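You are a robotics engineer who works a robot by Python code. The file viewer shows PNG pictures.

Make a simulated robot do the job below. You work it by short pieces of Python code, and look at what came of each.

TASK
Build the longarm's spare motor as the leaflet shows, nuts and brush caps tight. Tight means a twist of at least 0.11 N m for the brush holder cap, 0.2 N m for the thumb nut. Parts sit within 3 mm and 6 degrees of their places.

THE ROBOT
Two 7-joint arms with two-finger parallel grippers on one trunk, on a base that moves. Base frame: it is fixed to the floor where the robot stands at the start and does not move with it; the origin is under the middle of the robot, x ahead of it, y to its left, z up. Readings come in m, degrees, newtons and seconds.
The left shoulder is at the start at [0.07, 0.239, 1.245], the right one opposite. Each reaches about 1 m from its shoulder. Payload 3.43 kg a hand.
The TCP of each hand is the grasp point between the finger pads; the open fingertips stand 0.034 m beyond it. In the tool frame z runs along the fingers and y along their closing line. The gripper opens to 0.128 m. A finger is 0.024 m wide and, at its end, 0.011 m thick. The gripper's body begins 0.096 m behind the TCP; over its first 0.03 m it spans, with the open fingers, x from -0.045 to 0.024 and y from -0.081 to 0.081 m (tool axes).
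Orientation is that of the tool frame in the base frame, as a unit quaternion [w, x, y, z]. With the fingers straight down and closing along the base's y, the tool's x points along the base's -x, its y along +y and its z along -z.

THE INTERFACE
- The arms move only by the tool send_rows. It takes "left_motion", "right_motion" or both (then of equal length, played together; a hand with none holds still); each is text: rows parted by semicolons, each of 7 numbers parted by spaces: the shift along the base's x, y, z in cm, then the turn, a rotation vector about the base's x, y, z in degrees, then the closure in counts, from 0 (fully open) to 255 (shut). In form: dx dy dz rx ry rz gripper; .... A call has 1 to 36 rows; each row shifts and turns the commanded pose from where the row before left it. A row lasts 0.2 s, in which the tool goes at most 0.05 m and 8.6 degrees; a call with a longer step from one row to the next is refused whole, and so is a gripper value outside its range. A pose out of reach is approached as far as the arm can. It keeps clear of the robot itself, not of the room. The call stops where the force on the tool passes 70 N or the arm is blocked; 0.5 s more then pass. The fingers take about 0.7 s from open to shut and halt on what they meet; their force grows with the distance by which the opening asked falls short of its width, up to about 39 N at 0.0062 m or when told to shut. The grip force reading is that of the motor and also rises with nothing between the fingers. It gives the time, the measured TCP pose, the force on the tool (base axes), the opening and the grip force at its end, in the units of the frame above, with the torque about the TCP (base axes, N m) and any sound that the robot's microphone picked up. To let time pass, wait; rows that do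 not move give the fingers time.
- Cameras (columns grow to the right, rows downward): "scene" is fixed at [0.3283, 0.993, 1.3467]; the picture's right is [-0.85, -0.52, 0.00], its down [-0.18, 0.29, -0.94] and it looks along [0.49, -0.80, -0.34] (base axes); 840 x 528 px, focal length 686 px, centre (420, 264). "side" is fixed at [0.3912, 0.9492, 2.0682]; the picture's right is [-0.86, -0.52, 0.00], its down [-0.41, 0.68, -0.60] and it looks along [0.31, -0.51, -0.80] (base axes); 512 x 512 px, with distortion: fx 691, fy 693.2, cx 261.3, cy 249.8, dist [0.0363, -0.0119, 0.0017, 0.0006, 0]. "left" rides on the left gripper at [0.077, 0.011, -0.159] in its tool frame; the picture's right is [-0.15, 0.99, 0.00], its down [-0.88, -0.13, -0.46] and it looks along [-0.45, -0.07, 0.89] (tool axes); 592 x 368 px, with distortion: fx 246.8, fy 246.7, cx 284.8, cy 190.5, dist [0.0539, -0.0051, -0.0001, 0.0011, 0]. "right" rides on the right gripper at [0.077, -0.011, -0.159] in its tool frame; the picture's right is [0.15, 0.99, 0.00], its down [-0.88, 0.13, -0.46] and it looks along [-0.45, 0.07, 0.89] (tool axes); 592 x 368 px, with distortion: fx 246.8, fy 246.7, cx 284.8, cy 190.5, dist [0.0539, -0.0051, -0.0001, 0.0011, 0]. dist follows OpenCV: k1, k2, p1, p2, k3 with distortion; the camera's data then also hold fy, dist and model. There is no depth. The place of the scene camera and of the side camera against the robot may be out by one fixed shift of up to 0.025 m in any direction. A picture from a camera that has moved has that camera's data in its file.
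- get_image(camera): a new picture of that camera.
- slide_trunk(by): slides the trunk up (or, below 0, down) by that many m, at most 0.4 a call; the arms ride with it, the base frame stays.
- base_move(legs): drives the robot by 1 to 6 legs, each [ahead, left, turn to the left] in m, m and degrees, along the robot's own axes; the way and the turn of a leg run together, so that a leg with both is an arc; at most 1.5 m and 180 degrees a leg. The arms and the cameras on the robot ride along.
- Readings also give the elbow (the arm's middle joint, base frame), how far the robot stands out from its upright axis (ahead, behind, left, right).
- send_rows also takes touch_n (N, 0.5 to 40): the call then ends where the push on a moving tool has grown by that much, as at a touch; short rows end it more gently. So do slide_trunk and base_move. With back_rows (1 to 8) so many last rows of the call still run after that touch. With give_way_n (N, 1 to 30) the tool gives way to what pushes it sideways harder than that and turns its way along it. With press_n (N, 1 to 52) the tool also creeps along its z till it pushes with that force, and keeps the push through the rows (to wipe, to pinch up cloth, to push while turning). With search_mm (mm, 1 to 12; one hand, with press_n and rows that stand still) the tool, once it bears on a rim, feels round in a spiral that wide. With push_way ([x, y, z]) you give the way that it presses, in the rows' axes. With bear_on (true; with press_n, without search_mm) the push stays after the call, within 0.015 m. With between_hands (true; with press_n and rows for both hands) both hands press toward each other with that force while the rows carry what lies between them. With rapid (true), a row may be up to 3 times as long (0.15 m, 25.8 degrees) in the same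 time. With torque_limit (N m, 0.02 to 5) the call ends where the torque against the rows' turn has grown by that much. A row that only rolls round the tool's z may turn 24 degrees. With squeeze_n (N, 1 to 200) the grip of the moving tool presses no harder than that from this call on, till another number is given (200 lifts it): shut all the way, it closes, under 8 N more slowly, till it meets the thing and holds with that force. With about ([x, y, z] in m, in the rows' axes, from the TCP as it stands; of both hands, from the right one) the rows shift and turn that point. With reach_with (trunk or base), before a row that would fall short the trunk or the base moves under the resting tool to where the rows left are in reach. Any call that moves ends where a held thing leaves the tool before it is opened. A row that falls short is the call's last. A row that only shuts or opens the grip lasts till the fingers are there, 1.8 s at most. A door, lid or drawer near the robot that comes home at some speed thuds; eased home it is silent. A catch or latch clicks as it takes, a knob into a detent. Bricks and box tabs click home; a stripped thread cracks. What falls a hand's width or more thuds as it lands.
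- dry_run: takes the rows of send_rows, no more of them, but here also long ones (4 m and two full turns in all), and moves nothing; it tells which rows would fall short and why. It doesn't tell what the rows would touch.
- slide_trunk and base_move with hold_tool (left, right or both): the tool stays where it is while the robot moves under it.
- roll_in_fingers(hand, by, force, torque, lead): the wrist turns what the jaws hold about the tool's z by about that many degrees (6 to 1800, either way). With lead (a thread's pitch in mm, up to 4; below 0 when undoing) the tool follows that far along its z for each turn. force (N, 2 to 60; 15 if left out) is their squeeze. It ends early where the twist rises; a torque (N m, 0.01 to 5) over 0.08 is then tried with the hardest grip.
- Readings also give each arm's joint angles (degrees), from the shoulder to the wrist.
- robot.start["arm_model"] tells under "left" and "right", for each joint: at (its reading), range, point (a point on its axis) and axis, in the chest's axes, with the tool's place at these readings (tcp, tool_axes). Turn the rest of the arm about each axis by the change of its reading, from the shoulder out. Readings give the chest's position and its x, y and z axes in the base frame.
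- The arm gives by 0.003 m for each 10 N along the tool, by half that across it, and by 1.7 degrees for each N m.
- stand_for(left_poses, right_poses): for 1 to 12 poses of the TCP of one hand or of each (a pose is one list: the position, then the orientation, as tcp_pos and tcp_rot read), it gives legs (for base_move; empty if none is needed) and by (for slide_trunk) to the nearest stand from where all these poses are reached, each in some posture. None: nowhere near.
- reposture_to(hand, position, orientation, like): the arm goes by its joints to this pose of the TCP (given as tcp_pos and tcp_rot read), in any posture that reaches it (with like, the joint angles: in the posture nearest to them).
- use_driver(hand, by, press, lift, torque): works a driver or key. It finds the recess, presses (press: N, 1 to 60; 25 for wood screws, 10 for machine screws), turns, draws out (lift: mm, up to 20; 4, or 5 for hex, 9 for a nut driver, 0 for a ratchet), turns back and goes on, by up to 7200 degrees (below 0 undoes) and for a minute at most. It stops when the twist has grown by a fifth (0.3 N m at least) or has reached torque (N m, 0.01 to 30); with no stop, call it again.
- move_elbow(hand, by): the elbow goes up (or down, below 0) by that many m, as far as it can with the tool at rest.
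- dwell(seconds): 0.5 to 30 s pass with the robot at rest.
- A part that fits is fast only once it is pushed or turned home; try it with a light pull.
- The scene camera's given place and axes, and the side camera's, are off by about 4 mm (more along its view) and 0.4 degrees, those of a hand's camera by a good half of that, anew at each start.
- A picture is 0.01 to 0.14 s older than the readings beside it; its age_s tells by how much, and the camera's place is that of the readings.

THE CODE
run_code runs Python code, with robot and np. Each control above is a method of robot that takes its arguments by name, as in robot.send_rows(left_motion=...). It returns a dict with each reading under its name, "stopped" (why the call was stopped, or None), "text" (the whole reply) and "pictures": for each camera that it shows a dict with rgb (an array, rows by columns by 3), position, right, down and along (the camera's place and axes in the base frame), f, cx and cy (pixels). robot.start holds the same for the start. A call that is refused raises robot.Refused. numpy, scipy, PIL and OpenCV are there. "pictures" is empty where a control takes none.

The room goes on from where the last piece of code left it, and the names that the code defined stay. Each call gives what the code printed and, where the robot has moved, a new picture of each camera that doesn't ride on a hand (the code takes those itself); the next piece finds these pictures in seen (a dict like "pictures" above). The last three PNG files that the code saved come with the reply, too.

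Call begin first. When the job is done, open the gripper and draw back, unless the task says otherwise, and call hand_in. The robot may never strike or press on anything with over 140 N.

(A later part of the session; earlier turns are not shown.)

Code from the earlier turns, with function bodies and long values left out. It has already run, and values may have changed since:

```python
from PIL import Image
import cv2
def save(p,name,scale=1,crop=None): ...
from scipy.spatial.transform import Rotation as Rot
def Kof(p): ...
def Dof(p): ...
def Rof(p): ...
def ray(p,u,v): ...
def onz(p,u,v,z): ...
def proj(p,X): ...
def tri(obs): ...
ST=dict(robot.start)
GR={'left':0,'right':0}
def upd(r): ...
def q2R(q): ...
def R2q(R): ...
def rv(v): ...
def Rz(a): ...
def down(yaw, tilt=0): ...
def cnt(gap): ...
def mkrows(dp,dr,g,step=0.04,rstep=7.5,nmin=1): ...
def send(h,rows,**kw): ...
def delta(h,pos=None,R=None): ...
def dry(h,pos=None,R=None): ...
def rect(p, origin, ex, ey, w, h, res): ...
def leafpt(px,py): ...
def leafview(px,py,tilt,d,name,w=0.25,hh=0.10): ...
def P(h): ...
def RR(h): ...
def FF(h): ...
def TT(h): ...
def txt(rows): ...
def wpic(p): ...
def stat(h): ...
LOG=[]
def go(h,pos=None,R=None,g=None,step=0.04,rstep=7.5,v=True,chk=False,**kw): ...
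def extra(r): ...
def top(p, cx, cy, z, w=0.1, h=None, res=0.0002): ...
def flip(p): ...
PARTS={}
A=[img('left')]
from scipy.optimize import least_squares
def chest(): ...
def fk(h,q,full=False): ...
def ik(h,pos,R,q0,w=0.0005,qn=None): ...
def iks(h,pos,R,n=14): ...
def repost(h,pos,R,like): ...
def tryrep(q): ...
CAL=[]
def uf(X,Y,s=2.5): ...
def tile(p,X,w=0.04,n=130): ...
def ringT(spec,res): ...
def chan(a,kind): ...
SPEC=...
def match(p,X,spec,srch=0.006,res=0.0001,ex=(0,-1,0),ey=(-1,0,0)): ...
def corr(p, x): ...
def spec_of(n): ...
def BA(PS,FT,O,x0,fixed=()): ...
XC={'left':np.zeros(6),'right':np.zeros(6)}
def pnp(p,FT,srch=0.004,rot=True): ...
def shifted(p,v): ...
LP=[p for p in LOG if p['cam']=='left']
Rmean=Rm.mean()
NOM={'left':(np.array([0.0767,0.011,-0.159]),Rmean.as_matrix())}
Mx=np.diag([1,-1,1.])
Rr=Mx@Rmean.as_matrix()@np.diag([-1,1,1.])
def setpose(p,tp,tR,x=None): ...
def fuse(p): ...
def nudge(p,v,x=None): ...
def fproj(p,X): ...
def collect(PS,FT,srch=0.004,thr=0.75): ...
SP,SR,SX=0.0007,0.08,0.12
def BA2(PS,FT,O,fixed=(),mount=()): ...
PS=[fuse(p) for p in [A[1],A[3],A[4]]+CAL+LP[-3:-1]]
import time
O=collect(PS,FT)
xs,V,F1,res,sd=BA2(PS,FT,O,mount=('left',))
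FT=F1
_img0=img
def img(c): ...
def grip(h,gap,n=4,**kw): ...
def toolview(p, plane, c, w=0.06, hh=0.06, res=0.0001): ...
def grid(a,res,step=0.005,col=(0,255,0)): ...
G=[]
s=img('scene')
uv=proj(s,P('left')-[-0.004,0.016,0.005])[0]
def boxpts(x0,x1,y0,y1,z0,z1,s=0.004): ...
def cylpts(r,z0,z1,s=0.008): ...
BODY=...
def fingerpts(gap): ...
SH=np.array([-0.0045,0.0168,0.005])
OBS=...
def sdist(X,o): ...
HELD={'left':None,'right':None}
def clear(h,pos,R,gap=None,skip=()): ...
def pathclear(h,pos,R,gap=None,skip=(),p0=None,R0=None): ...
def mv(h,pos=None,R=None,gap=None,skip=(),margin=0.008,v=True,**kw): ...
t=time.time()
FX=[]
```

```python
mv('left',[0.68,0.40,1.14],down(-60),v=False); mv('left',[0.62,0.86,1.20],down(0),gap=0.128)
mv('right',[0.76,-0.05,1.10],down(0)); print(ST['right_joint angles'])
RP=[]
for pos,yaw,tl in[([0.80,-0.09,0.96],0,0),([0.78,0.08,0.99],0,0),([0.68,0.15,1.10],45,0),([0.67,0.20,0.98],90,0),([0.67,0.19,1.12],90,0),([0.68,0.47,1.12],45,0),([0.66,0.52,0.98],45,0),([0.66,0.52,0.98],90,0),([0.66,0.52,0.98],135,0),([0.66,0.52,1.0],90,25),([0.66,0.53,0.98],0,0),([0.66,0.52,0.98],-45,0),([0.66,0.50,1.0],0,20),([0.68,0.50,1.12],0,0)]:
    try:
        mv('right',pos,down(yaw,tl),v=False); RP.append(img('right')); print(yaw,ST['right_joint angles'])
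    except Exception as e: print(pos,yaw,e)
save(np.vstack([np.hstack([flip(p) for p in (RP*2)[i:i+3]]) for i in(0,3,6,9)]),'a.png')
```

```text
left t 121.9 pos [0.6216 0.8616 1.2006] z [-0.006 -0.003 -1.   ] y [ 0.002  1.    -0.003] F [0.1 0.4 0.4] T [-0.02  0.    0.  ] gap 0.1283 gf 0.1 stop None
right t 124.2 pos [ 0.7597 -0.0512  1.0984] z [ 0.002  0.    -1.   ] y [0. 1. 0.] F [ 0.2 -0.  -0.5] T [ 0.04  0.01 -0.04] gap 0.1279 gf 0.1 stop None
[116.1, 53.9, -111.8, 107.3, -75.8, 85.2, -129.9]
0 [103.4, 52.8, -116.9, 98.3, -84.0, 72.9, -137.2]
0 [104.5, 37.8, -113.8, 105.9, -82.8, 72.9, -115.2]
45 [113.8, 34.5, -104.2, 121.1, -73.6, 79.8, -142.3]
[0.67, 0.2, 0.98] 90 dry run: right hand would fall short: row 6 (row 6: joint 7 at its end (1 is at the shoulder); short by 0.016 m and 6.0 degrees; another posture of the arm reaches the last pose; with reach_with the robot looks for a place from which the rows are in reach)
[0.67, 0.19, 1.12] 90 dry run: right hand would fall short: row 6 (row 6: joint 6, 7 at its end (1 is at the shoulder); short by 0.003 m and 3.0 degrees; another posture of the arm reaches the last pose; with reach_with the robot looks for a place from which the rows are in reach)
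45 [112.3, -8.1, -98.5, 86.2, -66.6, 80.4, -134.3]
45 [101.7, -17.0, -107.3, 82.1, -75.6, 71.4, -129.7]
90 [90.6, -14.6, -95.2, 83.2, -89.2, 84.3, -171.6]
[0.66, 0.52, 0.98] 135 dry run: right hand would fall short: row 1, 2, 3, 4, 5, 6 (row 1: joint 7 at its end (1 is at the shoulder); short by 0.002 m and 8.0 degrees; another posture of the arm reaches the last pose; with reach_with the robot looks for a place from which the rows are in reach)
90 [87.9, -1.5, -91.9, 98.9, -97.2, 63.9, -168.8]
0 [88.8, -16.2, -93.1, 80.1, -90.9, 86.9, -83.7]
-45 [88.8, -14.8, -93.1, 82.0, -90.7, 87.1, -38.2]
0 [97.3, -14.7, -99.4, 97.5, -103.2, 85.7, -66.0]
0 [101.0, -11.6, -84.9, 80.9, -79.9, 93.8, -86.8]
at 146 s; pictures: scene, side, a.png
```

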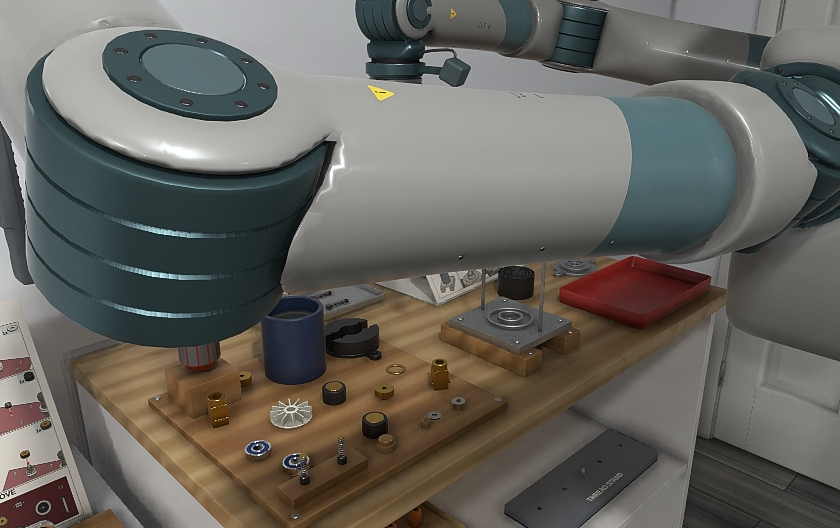

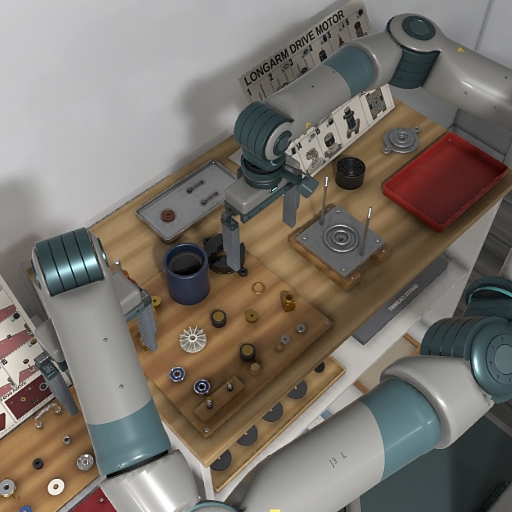

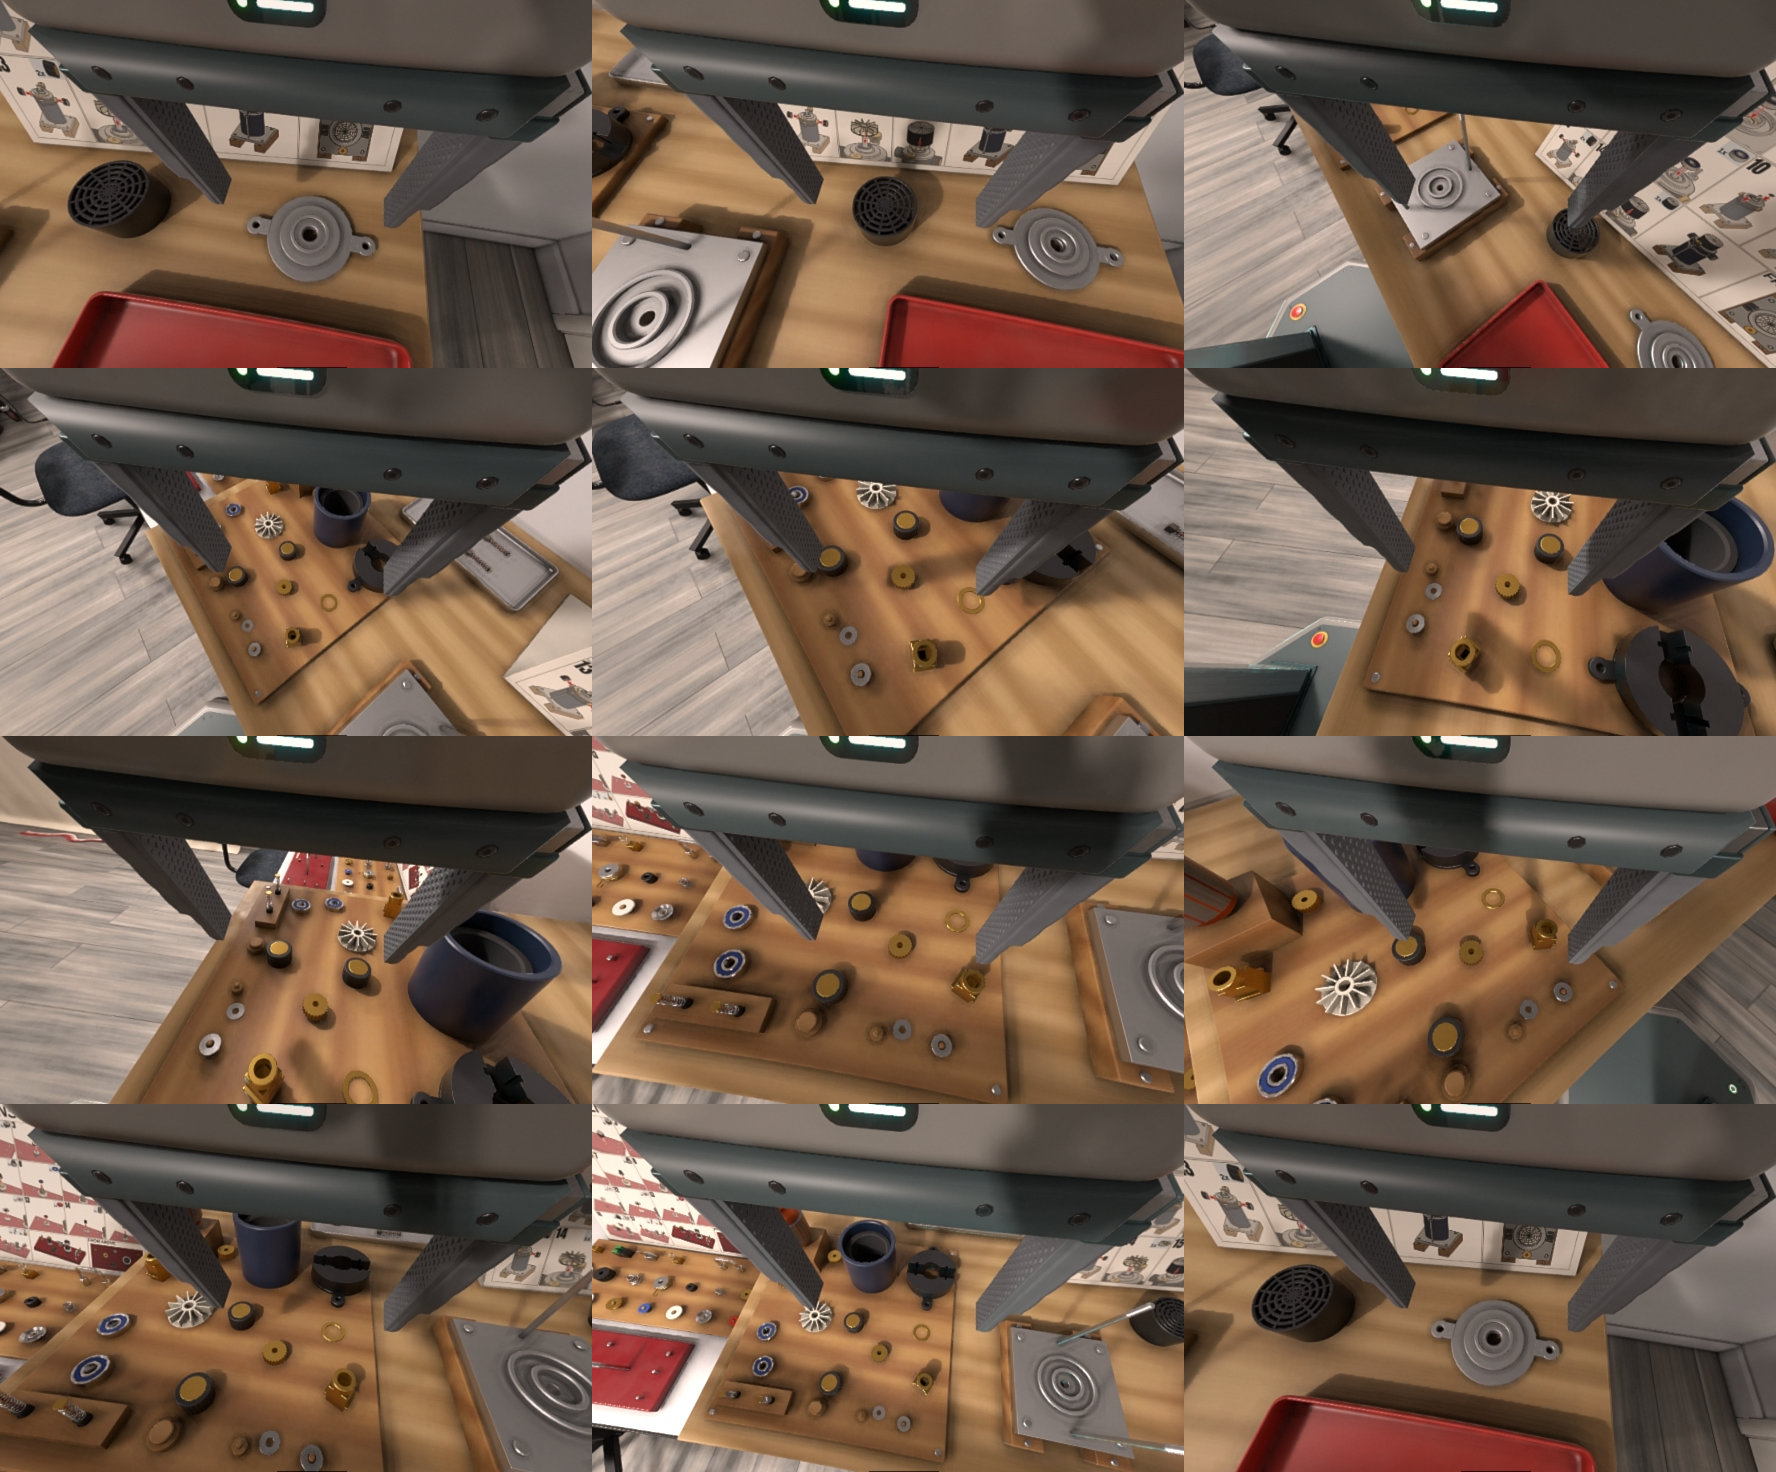

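```python
mv('right',[0.68,0.02,1.15],down(0),v=False)
RB=RP[3:]
O=collect(RB,FT,0.009); xs,V,_,res,sd=BA2(RB,FT,O,fixed=list(FT),mount=('right',)); print(len(O),xs['right'],np.sqrt((res**2).mean())); XC['right']=xs['right'].copy()
SPEC['ringA']=('lum',[(.027,.032,0),(.032,.0365,1),(.0365,.041,0)]); SPEC['ringB']=('lum',[(.012,.0158,0),(.0158,.0198,1),(.0198,.024,0)]); SPEC['hole']=('lum',[(0,.005,0),(.005,.009,1)])
PS=[fuse(p) for p in [A[0],A[1],A[3],A[4]]+CAL+FX+RP[1:]]
F0=dict(FT); F0['ringA']=np.array([.672,.269,.908]); F0['ringB']=np.array([.672,.269,.908])
O=collect(PS,F0,0.004,0.6); O=[o for o in O if o[3]>0.75 or o[1].startswith('ring')]
print([(o[0],o[1],round(o[3],2)) for o in O if o[1].startswith('ring')])
t=time.time(); xs,V,F1,res,sd=BA2(PS,F0,O,mount=('left','right'))
print(time.time()-t,len(O),xs,sd,np.sqrt((res**2).mean()),V.std(0))
for n in F1: print(n,F1[n])
```

```text
62 [-0.0017  0.0016  0.0018 -0.1153 -0.1117  0.222 ] 0.1017920044704627
[(0, 'ringA', 0.68), (0, 'ringB', 0.84), (2, 'ringA', 0.74), (2, 'ringB', 0.78), (3, 'ringB', 0.8), (9, 'ringA', 0.64), (9, 'ringB', 0.69), (13, 'ringA', 0.74), (13, 'ringB', 0.79), (14, 'ringA', 0.68), (14, 'ringB', 0.87), (15, 'ringA', 0.62), (15, 'ringB', 0.72), (16, 'ringA', 0.69), (16, 'ringB', 0.74), (17, 'ringA', 0.65), (17, 'ringB', 0.77), (18, 'ringA', 0.66), (18, 'ringB', 0.73), (20, 'ringB', 0.62), (28, 'ringA', 0.75), (28, 'ringB', 0.83)]
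10.385106563568115 198 {'left': array([ 0.0022,  0.0017, -0.0024, -0.0621,  0.207 , -0.3364]), 'right': array([-0.0018,  0.0013,  0.0025, -0.0963, -0.0465,  0.1528])} [0.0003 0.0006 0.0008 0.0539 0.0582 0.0675 0.0004 0.0006 0.0008 0.0659 0.0646 0.07  ] 0.08776105607459844 [0.0004 0.0004 0.0004 0.0419 0.0229 0.0529]
cap1 [0.7196 0.581  0.8924]
cap2 [0.6251 0.5928 0.8921]
nut1 [0.677  0.5303 0.8862]
wash2 [0.598  0.5164 0.8736]
wash1 [0.5905 0.4796 0.8816]
brg1 [0.6871 0.7184 0.8802]
brg2 [0.635  0.702  0.8804]
fan [0.722  0.6478 0.8856]
shim [0.7217 0.4681 0.8733]
ringA [0.6722 0.2695 0.9072]
ringB [0.6721 0.2694 0.9094]
at 149 s; pictures: scene, side
```

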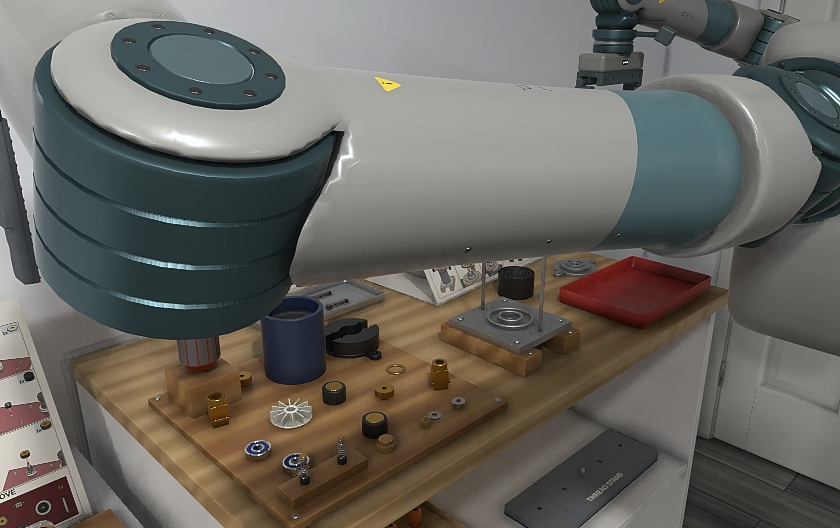

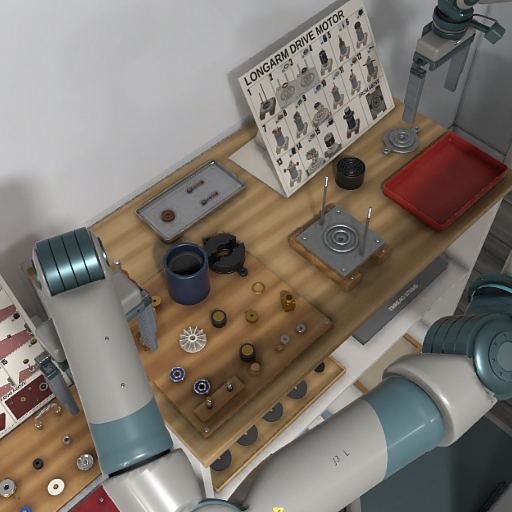

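```python
from scipy.ndimage import map_coordinates
XC.update({k:v.copy() for k,v in xs.items()}); RING={k:F1.pop(k) for k in('ringA','ringB')}; FT=F1
PR=[nudge(p,v) for p,v in zip(PS,V)]
C=np.array([0.6722,0.2695])
def handmask(p,grow=3,held=None):
    m=np.zeros((368,592),np.uint8); g=p['gap']/2
    for b in [(-.012,.012,s*g,s*(g+.011),-.011,.034) for s in(1,-1)]+[(-.013,.013,s*g,s*(g+.017),-.096,-.011) for s in(1,-1)]+[(-.045,.024,-.083,.083,-.11,-.094)]+(held or []):
        X=np.array([[x,y,z] for x in b[:2] for y in np.linspace(b[2],b[3],5) for z in b[4:]])@p['tR'].T+p['tp']
        cv2.fillConvexPoly(m,cv2.convexHull(np.clip(fproj(p,X),-2000,2000).round().astype(np.int32)),1)
    m[285:]=1
    return cv2.dilate(m,np.ones((2*grow+1,)*2,np.uint8))
def findedges(p,X,Nn,kind,pol,L=3,mask=None,thr=0.0):
    # X points, Nn 3D outward normals; pol=+1: channel is higher inside
    uv=fproj(p,X[:,0]); t=fproj(p,X[:,0]+X[:,1]*1e-4)-uv; t/=np.linalg.norm(t,axis=1,keepdims=True)+1e-12
    n=np.c_[-t[:,1],t[:,0]]; sg=np.sign(((fproj(p,X[:,0]+Nn*1e-4)-uv)*n).sum(1)); n*=sg[:,None]
    s=np.arange(-L-1,L+1.01,0.2); S=uv[:,None]+n[:,None]*s[None,:,None]
    H,Wd=p['rgb'].shape[:2]
    ok=(S[...,0].min(1)>1)&(S[...,0].max(1)<Wd-2)&(S[...,1].min(1)>1)&(S[...,1].max(1)<H-2)&((X[:,0]-p['position'])@p['along']>0.03)
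    if mask is not None: ok&=mask[np.clip(uv[:,1].round().astype(int),0,H-1),np.clip(uv[:,0].round().astype(int),0,Wd-1)]==0
    cs=[chan(p['rgb'],kind)] if kind!='rgb' else [p['rgb'][...,i].astype(np.float32)/100 for i in range(3)]
    gs=[]
    for c in cs:
        v=sum(map_coordinates(c,[S[...,1]+t[:,None,1]*d,S[...,0]+t[:,None,0]*d],order=3,mode='nearest') for d in(-1,0,1))/3
        gs.append(v[:,:-8]-v[:,8:])
    g=np.sqrt(sum(a*a for a in gs)) if pol==0 else gs[0]*pol
    ss=s[4:-4]; j=g.argmax(1); gm=g.max(1); ok&=(j>0)&(j<len(ss)-1)&(gm>thr); j=np.clip(j,1,len(ss)-2); i=np.arange(len(j))
    den=g[i,j-1]-2*g[i,j]+g[i,j+1]; off=ss[j]+0.1*(g[i,j-1]-g[i,j+1])/np.where(np.abs(den)>1e-9,den,-1e-9)
    return ok,uv+n*off[:,None],n
def efit(pics,model,x0,sig,Ls=(4,2.5,1.5),camf=None,masks=None,v=True):
    # model(x,p) -> list of (points,tangents,normals,kind,pol,thr)
    x=np.array(x0,float); x0=x.copy(); sig=np.array(sig,float)
    masks=masks or [handmask(p) if 'tp' in p else None for p in pics]; cf=camf or (lambda x,p:p)
    for L in Ls:
        D=[]
        for p,m in zip(pics,masks):
            q=cf(x,p); D.append([findedges(q,np.stack([c[0],c[1]],1),c[2],c[3],c[4],L,m,c[5]) for c in model(x,q)])
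        def f(z):
            xx=x0+z*sig; r=[]
            for p,d in zip(pics,D):
                q=cf(xx,p)
                for c,(ok,e,n) in zip(model(xx,q),d):
                    if ok.any(): r.append(((fproj(q,c[0][ok])-e[ok])*n[ok]).sum(1)/0.3)
            return np.concatenate(r+[z])
        s=least_squares(f,(x-x0)/sig,loss='cauchy',f_scale=1.5,max_nfev=30); x=x0+s.x*sig
    r=f(s.x)[:-len(x)]*0.3; sd=np.sqrt(np.diag(np.linalg.inv(s.jac.T@s.jac+np.eye(len(x))*1e-6)))*sig
    if v: print('efit n',len(r),'inl',round(float((np.abs(r)<0.5).mean()),2) if len(r) else 0,'x',x,'sd',sd)
    return x
def seg(a,b,nrm,kind,pol,thr,n=20):
    a,b=np.array(a,float),np.array(b,float); X=a+(b-a)*np.linspace(0,1,n)[:,None]
    return (X,np.tile((b-a)/np.linalg.norm(b-a),(n,1)),np.tile(np.array(nrm,float),(n,1)),kind,pol,thr)
def arc(c,r,ax,kind,pol,thr,p=None,side=None,n=36,ref=None):
    ax=np.array(ax,float); ax/=np.linalg.norm(ax); c=np.array(c,float)
    d=(c-p['position']) if p is not None and side else np.array(ref if ref is not None else [1,.01,.02]); e1=d-ax*(d@ax); e1/=np.linalg.norm(e1); e2=np.cross(ax,e1)
    a=np.radians({None:np.linspace(0,360,n,endpoint=False),'far':np.linspace(-75,75,n),'near':np.linspace(115,245,n)}[side]) if not isinstance(side,tuple) else np.radians(np.linspace(side[0],side[1],n))
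    N=np.cos(a)[:,None]*e1+np.sin(a)[:,None]*e2; return (c+r*N,np.cross(ax,N),N,kind,pol,thr)
def sil(a,b,r,p,kind,pol,thr,n=15):
    a,b=np.array(a,float),np.array(b,float); ax=(b-a)/np.linalg.norm(b-a); d=p['position']-a; d-=ax*(d@ax); D=np.linalg.norm(d); d/=D; e=np.cross(ax,d); ca=min(r/D,.99); out=[]
    for s in(1,-1):
        N=d*ca+s*e*np.sqrt(1-ca*ca); out.append(seg(a+r*N,b+r*N,N,kind,pol,thr,n))
    return out
def overlay(p,curves,center=None,half=60,scale=5,pts=None,rot=True):
    uv0=fproj(p,center)[0]; u0,v0=int(uv0[0]-half),int(uv0[1]-half)
    a=np.array(Image.fromarray(p['rgb']).crop((u0,v0,u0+2*half,v0+2*half)).resize((2*half*scale,)*2,Image.BICUBIC))
    for c in curves:
        for u,v in fproj(p,c[0] if isinstance(c,tuple) else c): cv2.circle(a,(int((u-u0+.5)*scale),int((v-v0+.5)*scale)),1,(0,255,0),-1)
    return a[::-1,::-1].copy() if rot and 'tp' in p else a
def plate_model(x,p):
    cx,cy,yaw,hx,hy,zt,zb=x; R=Rz(yaw); out=[]
    for nrm,t,d,l in[([1,0,0],[0,1,0],hx,hy),([-1,0,0],[0,1,0],hx,hy),([0,1,0],[1,0,0],hy,hx),([0,-1,0],[1,0,0],hy,hx)]:
        nrm=R@np.array(nrm,float); t=R@np.array(t,float); m=np.array([cx,cy,zt])+nrm*d
        if (p['position']-m)@nrm>0: m[2]=zb
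        out.append(seg(m-t*(l-.004),m+t*(l-.004),nrm,'grey',1,0.03,24))
    return out
FP=[p for p in PR if 5<fproj(p,[.672,.27,.905])[0][0]<640 and (np.array([.672,.27,.905])-p['position'])@p['along']>0.1]; print(len(FP))
PL=efit(FP,plate_model,[.6722,.2695,-1,.069,.065,.904,.894],[.003,.003,3,.003,.003,.005,.005],Ls=(5,3,1.5))
def rods_model(x,p):
    out=[]
    for i in(0,4): out+=sil([x[i],x[i+1],0.925],[x[i+2],x[i+3],1.04],x[8],p,'grey',1,0.025,20)
    return out
RD_=efit(FP+[PR[-1]],rods_model,[.7295,.2685,.7295,.2685,.615,.2705,.615,.2705,.0028],[.003]*8+[.001],Ls=(5,3,1.5))
save(np.vstack([np.hstack([overlay(p,plate_model(PL,p)+rods_model(RD_,p),[.672,.27,.94],100,3) for p in (FP*2)[i:i+3]]) for i in(0,3,6)]),'a.png')
```

```text
21
efit n 850 inl 0.8 x [ 0.6729  0.2682 -0.7745  0.071   0.0666  0.9012  0.8913] sd [0.     0.     0.0331 0.     0.0001 0.0001 0.0001]
efit n 167 inl 0.76 x [0.7305 0.2674 0.7294 0.2687 0.6157 0.2701 0.6159 0.269  0.0031] sd [0.0002 0.0002 0.0001 0.0001 0.0002 0.0023 0.0001 0.0028 0.    ]
Traceback (most recent call last):
  File "code33", line 82, in <module>
    save(np.vstack([np.hstack([overlay(p,plate_model(PL,p)+rods_model(RD_,p),[.672,.27,.94],100,3) for p in (FP*2)[i:i+3]]) for i in(0,3,6)]),'a.png')
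                               ~~~~~~~^^^^^^^^^^^^^^^^^^^^^^^^^^^^^^^^^^^^^^^^^^^^^^^^^^^^^^^^^^^^
  File "code33", line 66, in overlay
    for u,v in fproj(p,c[0] if isinstance(c,tuple) else c): cv2.circle(a,(int((u-u0+.5)*scale),int((v-v0+.5)*scale)),1,(0,255,0),-1)
                                                            ~~~~~~~~~~^^^^^^^^^^^^^^^^^^^^^^^^^^^^^^^^^^^^^^^^^^^^^^^^^^^^^^^^^^^^^^
cv2.error: OpenCV(4.12.0) :-1: error: (-5:Bad argument) in function 'circle'
> Overload resolution failed:
>  - Can't parse 'center'. Sequence item with index 0 has a wrong type
>  - Can't parse 'center'. Sequence item with index 0 has a wrong type
at 149 s; pictures: none, as the robot has not moved
```

```python
def overlay(p,curves,center=None,half=60,scale=5,pts=None,rot=True):
    uv0=np.clip(fproj(p,center)[0],-500,1500); u0,v0=int(uv0[0]-half),int(uv0[1]-half)
    a=np.array(Image.fromarray(p['rgb']).crop((u0,v0,u0+2*half,v0+2*half)).resize((2*half*scale,)*2,Image.BICUBIC))
    for c in curves:
        for u,v in np.clip(fproj(p,c[0] if isinstance(c,tuple) else c),-3000,3000): cv2.circle(a,(int((u-u0+.5)*scale),int((v-v0+.5)*scale)),1,(0,255,0),-1)
    return a[::-1,::-1].copy() if rot and 'tp' in p else a
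def mosaic(ims,n):
    H=max(a.shape[0] for a in ims); Wd=max(a.shape[1] for a in ims); ims=[np.pad(a,((0,H-a.shape[0]),(0,Wd-a.shape[1]),(0,0))) for a in ims]
    ims=ims+[np.zeros_like(ims[0])]*(-len(ims)%n); return np.vstack([np.hstack(ims[i:i+n]) for i in range(0,len(ims),n)])
FP=[p for p in PR if 40<fproj(p,[.672,.27,.905])[0][0]<560 and 20<fproj(p,[.672,.27,.905])[0][1]<240 and (np.array([.672,.27,.905])-p['position'])@p['along']>0.1]; print(len(FP))
PL=efit(FP,plate_model,PL,[.003,.003,3,.003,.003,.005,.005],Ls=(3,1.5))
RD_=efit(FP,rods_model,RD_,[.003]*8+[.001],Ls=(3,1.5))
save(mosaic([overlay(p,plate_model(PL,p)+rods_model(RD_,p),[.672,.27,.93],95,3) for p in FP[:9]],3),'a.png')
```

```text
13
efit n 777 inl 0.83 x [ 0.6729  0.2682 -0.768   0.071   0.0666  0.9012  0.8914] sd [0.     0.     0.0348 0.     0.0001 0.0001 0.0001]
efit n 127 inl 0.76 x [0.7303 0.2671 0.7295 0.2688 0.6156 0.2697 0.616  0.2679 0.0032] sd [0.0002 0.0002 0.0001 0.0001 0.0002 0.0025 0.0002 0.0029 0.    ]
at 149 s; pictures: a.png
```

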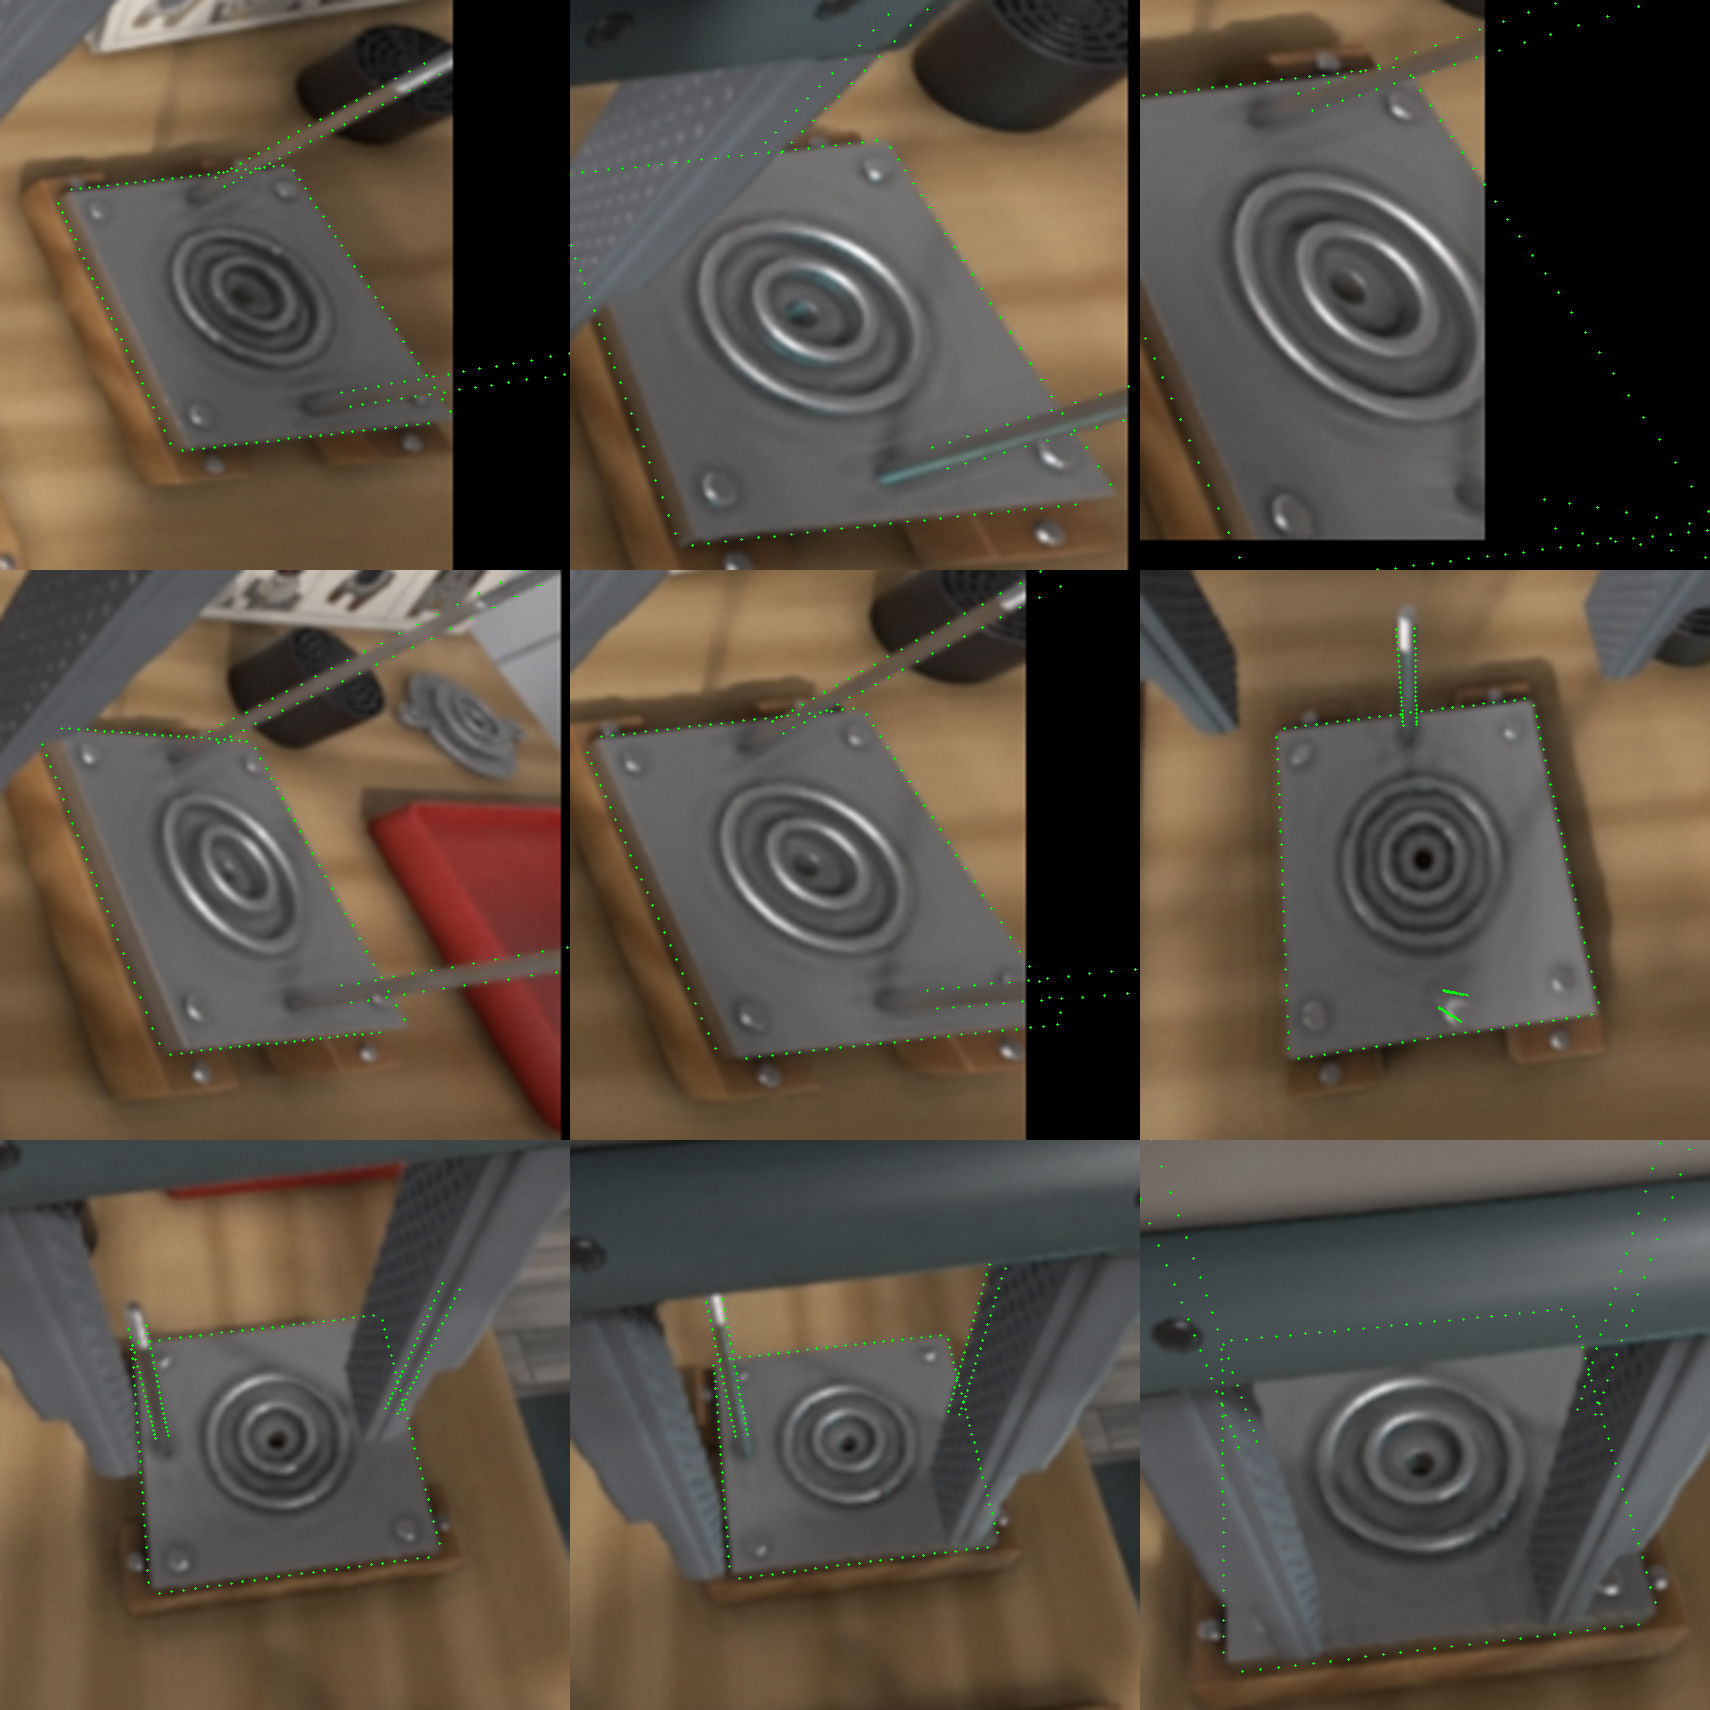

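```python
C=np.array([0.6724,0.2694]); FY=-0.77
UX=Rz(FY)@[1,0,0]; UY=Rz(FY)@[0,1,0]; UZ=np.array([0,0,1.])
ROD={1:C+0.057*UX[:2],2:C-0.057*UX[:2]}
for i in(1,2): OBS['rod%d'%i]=('c',*ROD[i],0.003,1.052)
OBS['plate']=('b',0.595,0.75,0.203,0.336,0.91)
def rerr(R,Rt): return np.degrees(Rot.from_matrix(Rt@R.T).as_rotvec())
def loc(h,feats=None,p=None,v=True):
    p=p or img(h); F=FT if feats is None else feats
    O=collect([p],F,0.003)
    if not O: 
        if v: print('no landmarks')
        return p
    X=np.array([F[o[1]] for o in O]); UV=np.array([o[2] for o in O])
    f=lambda z: np.r_[((fproj(nudge(p,z),X)-UV)/0.15).ravel(),z[:3]/0.0005,z[3:]/0.06]
    s=least_squares(f,np.zeros(6),loss='soft_l1',f_scale=2,x_scale=[1e-3]*3+[.1]*3); q=nudge(p,s.x)
    if v: print('loc',[o[1] for o in O],'corr',(s.x[:3]*1000).round(1),'tp',q['tp'],'res',np.abs(f(s.x)[:-6]*0.15).max().round(2))
    return q
def step(h,d=(0,0,0),r=(0,0,0),g=None,n=1,still=1,v=False,**kw):
    g=GR[h] if g is None else g
    rows=mkrows(np.array(d,float),np.array(r,float),g,0.04,7.5,n)+[[0,0,0,0,0,0,g]]*still
    rr=send(h,rows,**kw); extra(rr)
    if v: stat(h)
    return rr
def servo(h,pos,R,locf=None,n=4,tol=0.00035,rtol=0.2,axes=(1,1,1)):
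    locf=locf or (lambda: loc(h,v=False))
    for i in range(n+1):
        p=locf(); d=(np.array(pos)-p['tp'])*axes; r=rerr(p['tR'],R)
        print(' servo err mm',(d*1000).round(2),'deg',r.round(2))
        if (np.linalg.norm(d)<tol and np.linalg.norm(r)<rtol) or i==n: break
        assert np.linalg.norm(d)<0.008
        step(h,d,r if np.linalg.norm(r)>rtol*0.6 else (0,0,0),still=2)
    return p
mv('left',[0.70,0.50,1.05],down(0),gap=0.04,v=False)
X=FT['shim']; mv('left',[X[0],X[1],0.872+0.034+0.012],down(0))
p=servo('left',[X[0],X[1],0.872+0.034+0.012],down(0))
save(grid(top(p,X[0],X[1],X[2],0.07,res=0.0001),0.0001),'a.png'); save(flip(p),'b.png',2)
```

```text
left t 153.5 pos [0.7222 0.4672 0.9197] z [-0.     0.002 -1.   ] y [-0.002  1.     0.002] F [ 0.5 -0.3  0.5] T [0.   0.03 0.02] gap 0.0399 gf 0.1 stop None
 servo err mm [-0.04  0.15 -1.38] deg [-0.07 -0.01  0.02]
 servo err mm [-0.07 -0.75  0.06] deg [-0.02 -0.07  0.01]
 servo err mm [0.04 0.06 0.21] deg [-0.08 -0.01  0.04]
at 155 s; pictures: scene, side, a.png, b.png
```

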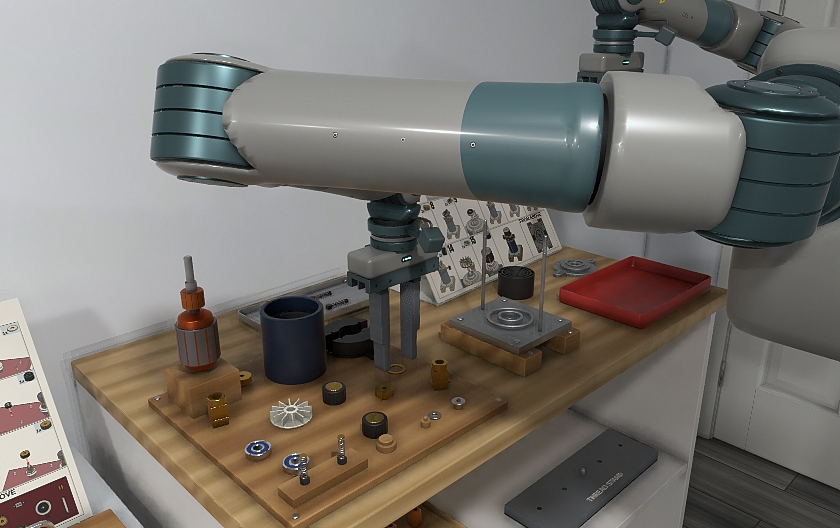

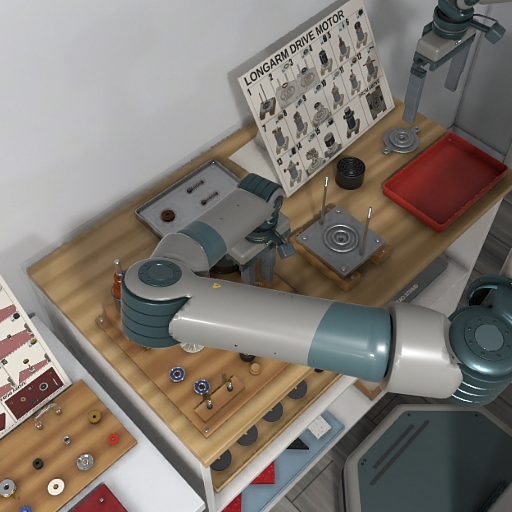

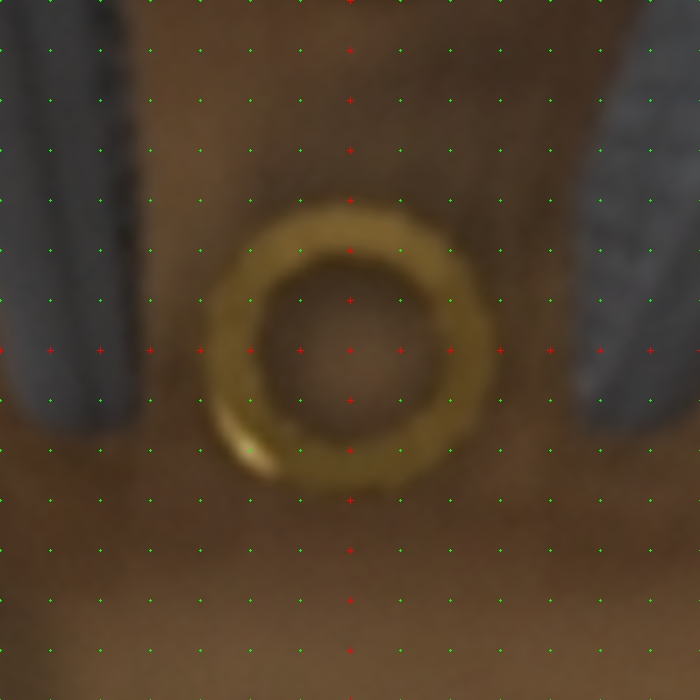

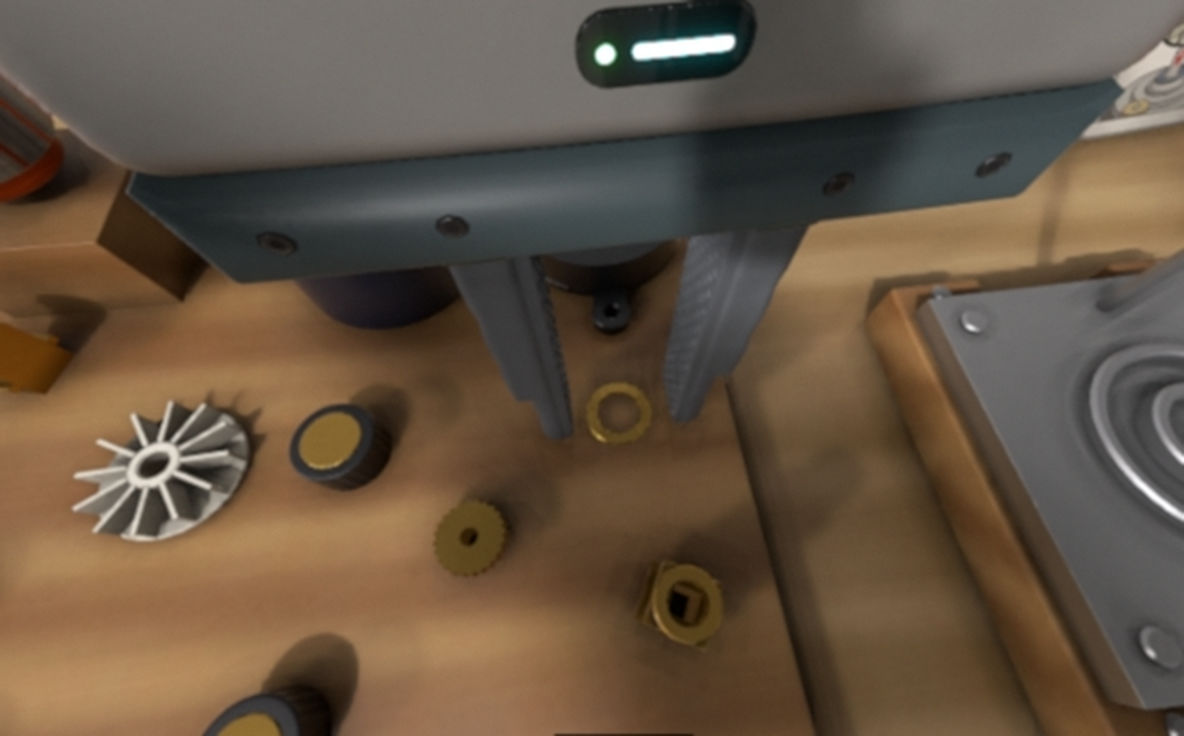

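```python
def touch(h,d,tn=3,stepm=0.001,**kw):
    d=np.array(d,float); n=min(36,max(1,int(np.ceil(np.linalg.norm(d)/stepm))))
    r=upd(robot.send_rows(**{h+'_motion':txt(mkrows(d,np.zeros(3),GR[h],0.04,7.5,n))},touch_n=tn,**kw)); extra(r); stat(h); return r
def force(h,t=0.6):
    r=upd(robot.dwell(seconds=t)); return FF(h),TT(h)
step('left',g=cnt(0.035),still=1)
touch('left',[0,0,-0.016],2.5,0.0006)
p=loc('left'); print(force('left'))
```

```text
>> stopped in row 23 (left hand): the force on the tool changed by as much as was asked; the commanded pose now lies on the row's line, as far along as the tool got
left t 160.8 pos [0.721  0.4675 0.9054] z [-0.     0.002 -1.   ] y [0.    1.    0.002] F [ 0.   0.6 -0.3] T [0.   0.04 0.02] gap 0.035 gf 0.1 stop stopped in row 23 (left hand): the force on the tool changed by as much as was asked; the commanded pose now lies on the row's line, as far along as the tool got
loc ['cap1', 'nut1', 'fan', 'shim'] corr [ 0.3  0.  -0.4] tp [0.7217 0.468  0.906 ] res 0.22
(array([ 0.2424, -0.1457, -0.1   ]), array([0., 0., 0.]))
at 161 s; pictures: scene, side
```

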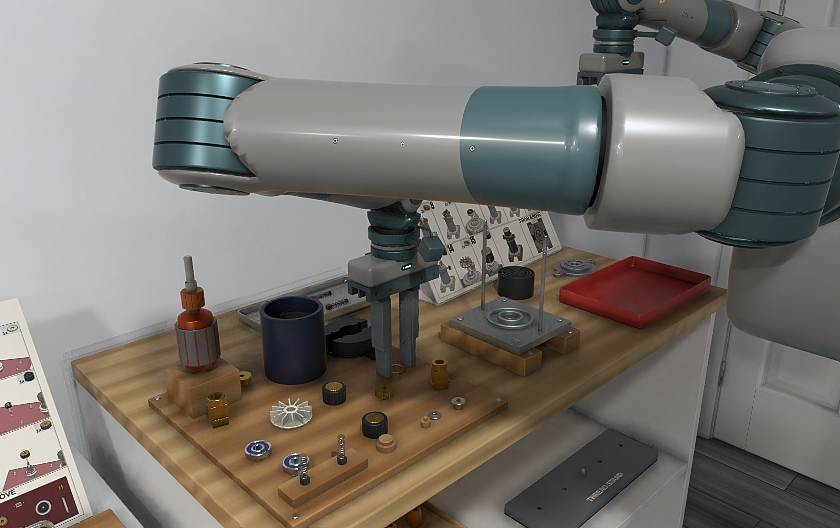

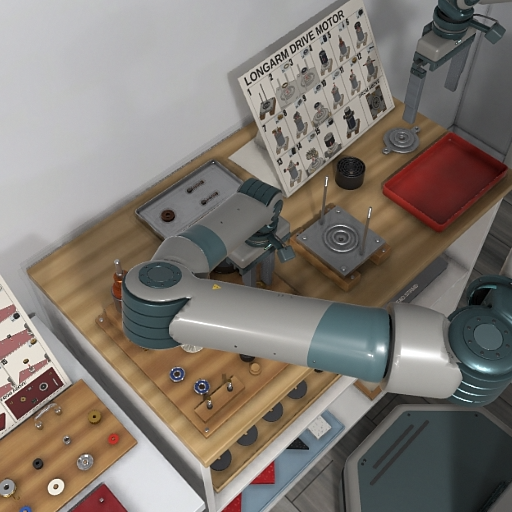

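```python
step('left',[0,0,-0.0004],still=2); print(force('left'))
grip('left',0,n=6,squeeze_n=7); stat('left')
step('left',[0,0,0.012],n=4,still=1,v=True)
p=loc('left',{k:v for k,v in FT.items() if k!='shim'})
save(grid(toolview(p,'z',[0,0,0.0325],0.07,0.07,0.0001),0.0001),'a.png')
s=img('scene'); save(s,'b.png',8,(360,330,440,400))
```

```text
(array([ 1.2369, -0.0008,  1.9   ]), array([-0.0631, -0.0363,  0.02  ]))
left t 164.4 pos [0.7212 0.4666 0.9059] z [-0.     0.002 -1.   ] y [-0.002  1.     0.002] F [ 1.9 -0.7  2.3] T [-0.02 -0.03  0.07] gap 0.0286 gf 9.2 stop None
left t 165.6 pos [0.7208 0.4681 0.9173] z [-0.     0.002 -1.   ] y [-0.002  1.     0.002] F [ 0.3  0.2 -0.1] T [0.01 0.   0.03] gap 0.0286 gf 10.1 stop None
loc ['cap1', 'nut1', 'fan'] corr [-0.3 -0.  -0.6] tp [0.7208 0.4681 0.9165] res 0.08
at 166 s; pictures: scene, side, a.png, b.png
```

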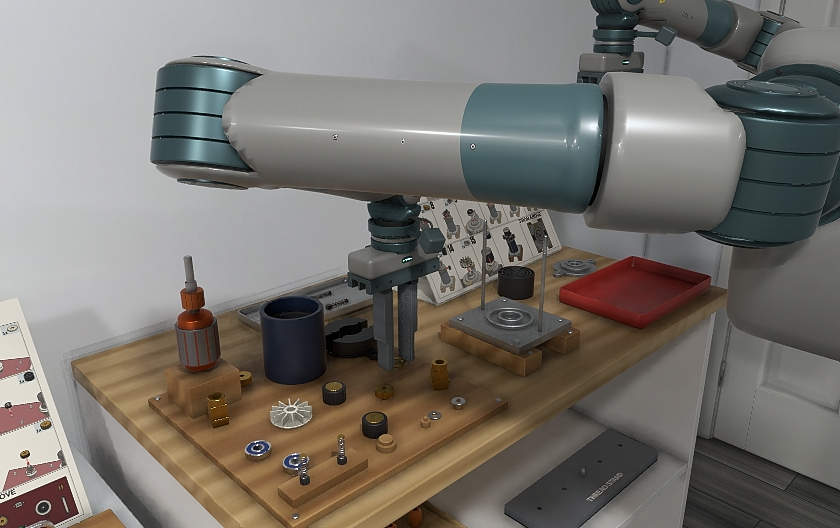

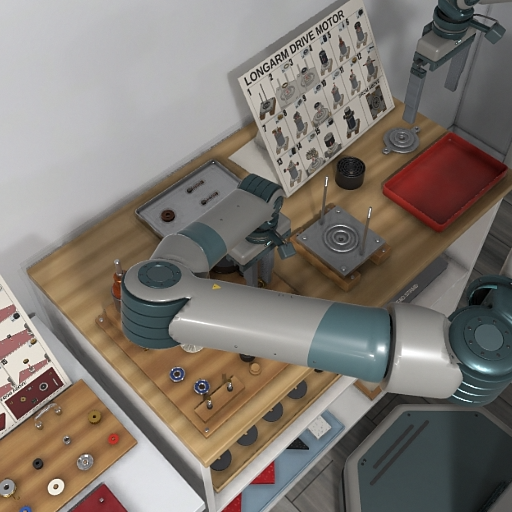

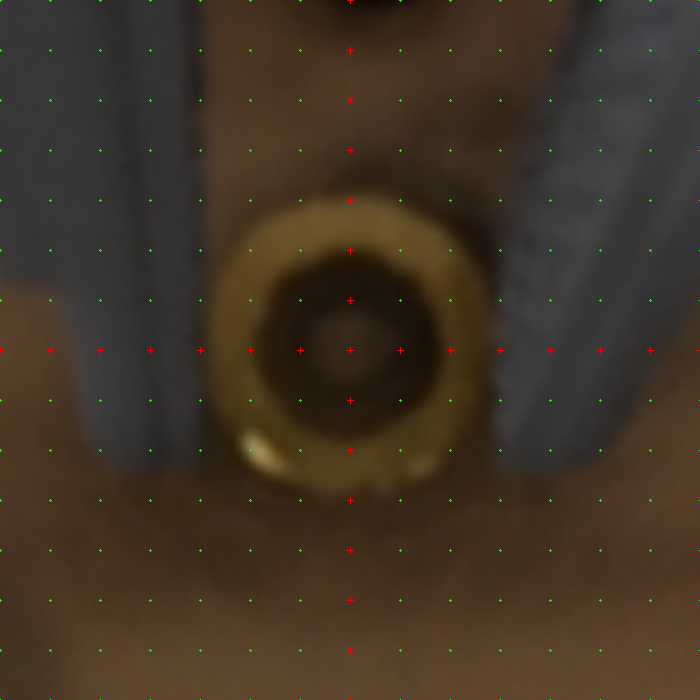

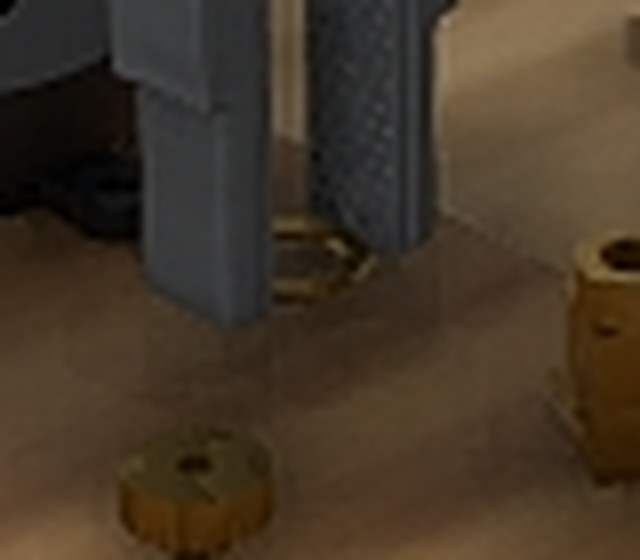

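```python
FT.pop('shim')
PL=efit(FP,plate_model,[C[0],C[1],FY,.071,.0666,.902,.8914],[.00001,.00001,.001,.003,.003,.005,.005],Ls=(3,1.5))
mv('left',[0.72,0.468,1.0],down(0),v=False,skip=('board',)); mv('left',[C[0],0.40,1.0],down(0),v=False); mv('left',[C[0],C[1],1.0],down(FY),v=False)
mv('left',[C[0]-0.0005,C[1],0.955],down(FY),margin=0.004)
def locm(h,model,p=None,v=True,held=None,Ls=(3,2,1.2)):
    p=p or img(h)
    z=efit([p],lambda x,q:model(q),np.zeros(6),[.0005]*3+[.06]*3,Ls=Ls,camf=lambda x,q:nudge(q,x),masks=[handmask(p,held=held)],v=False)
    q=nudge(p,z)
    if v: print('locm corr',(z[:3]*1000).round(1),z[3:].round(2),'tp',q['tp'])
    return q
p=locm('left',lambda q:plate_model(PL,q))
save(overlay(p,plate_model(PL,p),[*C,0.905],120,4),'a.png'); save(grid(top(p,*C,0.9085,0.09,res=0.0001),0.0001),'b.png')
```

```text
efit n 777 inl 0.83 x [ 0.6729  0.2682 -0.77    0.071   0.0666  0.9012  0.8914] sd [0.     0.     0.001  0.     0.0001 0.0001 0.0001]
left t 170.6 pos [0.6717 0.2686 0.9555] z [-0.002  0.002 -1.   ] y [0.014 1.    0.002] F [-0.   0.2  1.1] T [-0.   -0.02  0.01] gap 0.0286 gf 9.3 stop None
locm corr [ 0.3 -0.1  0.1] [-0.   -0.02 -0.08] tp [0.6721 0.2685 0.9556]
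at 171 s; pictures: scene, side, a.png, b.png
```

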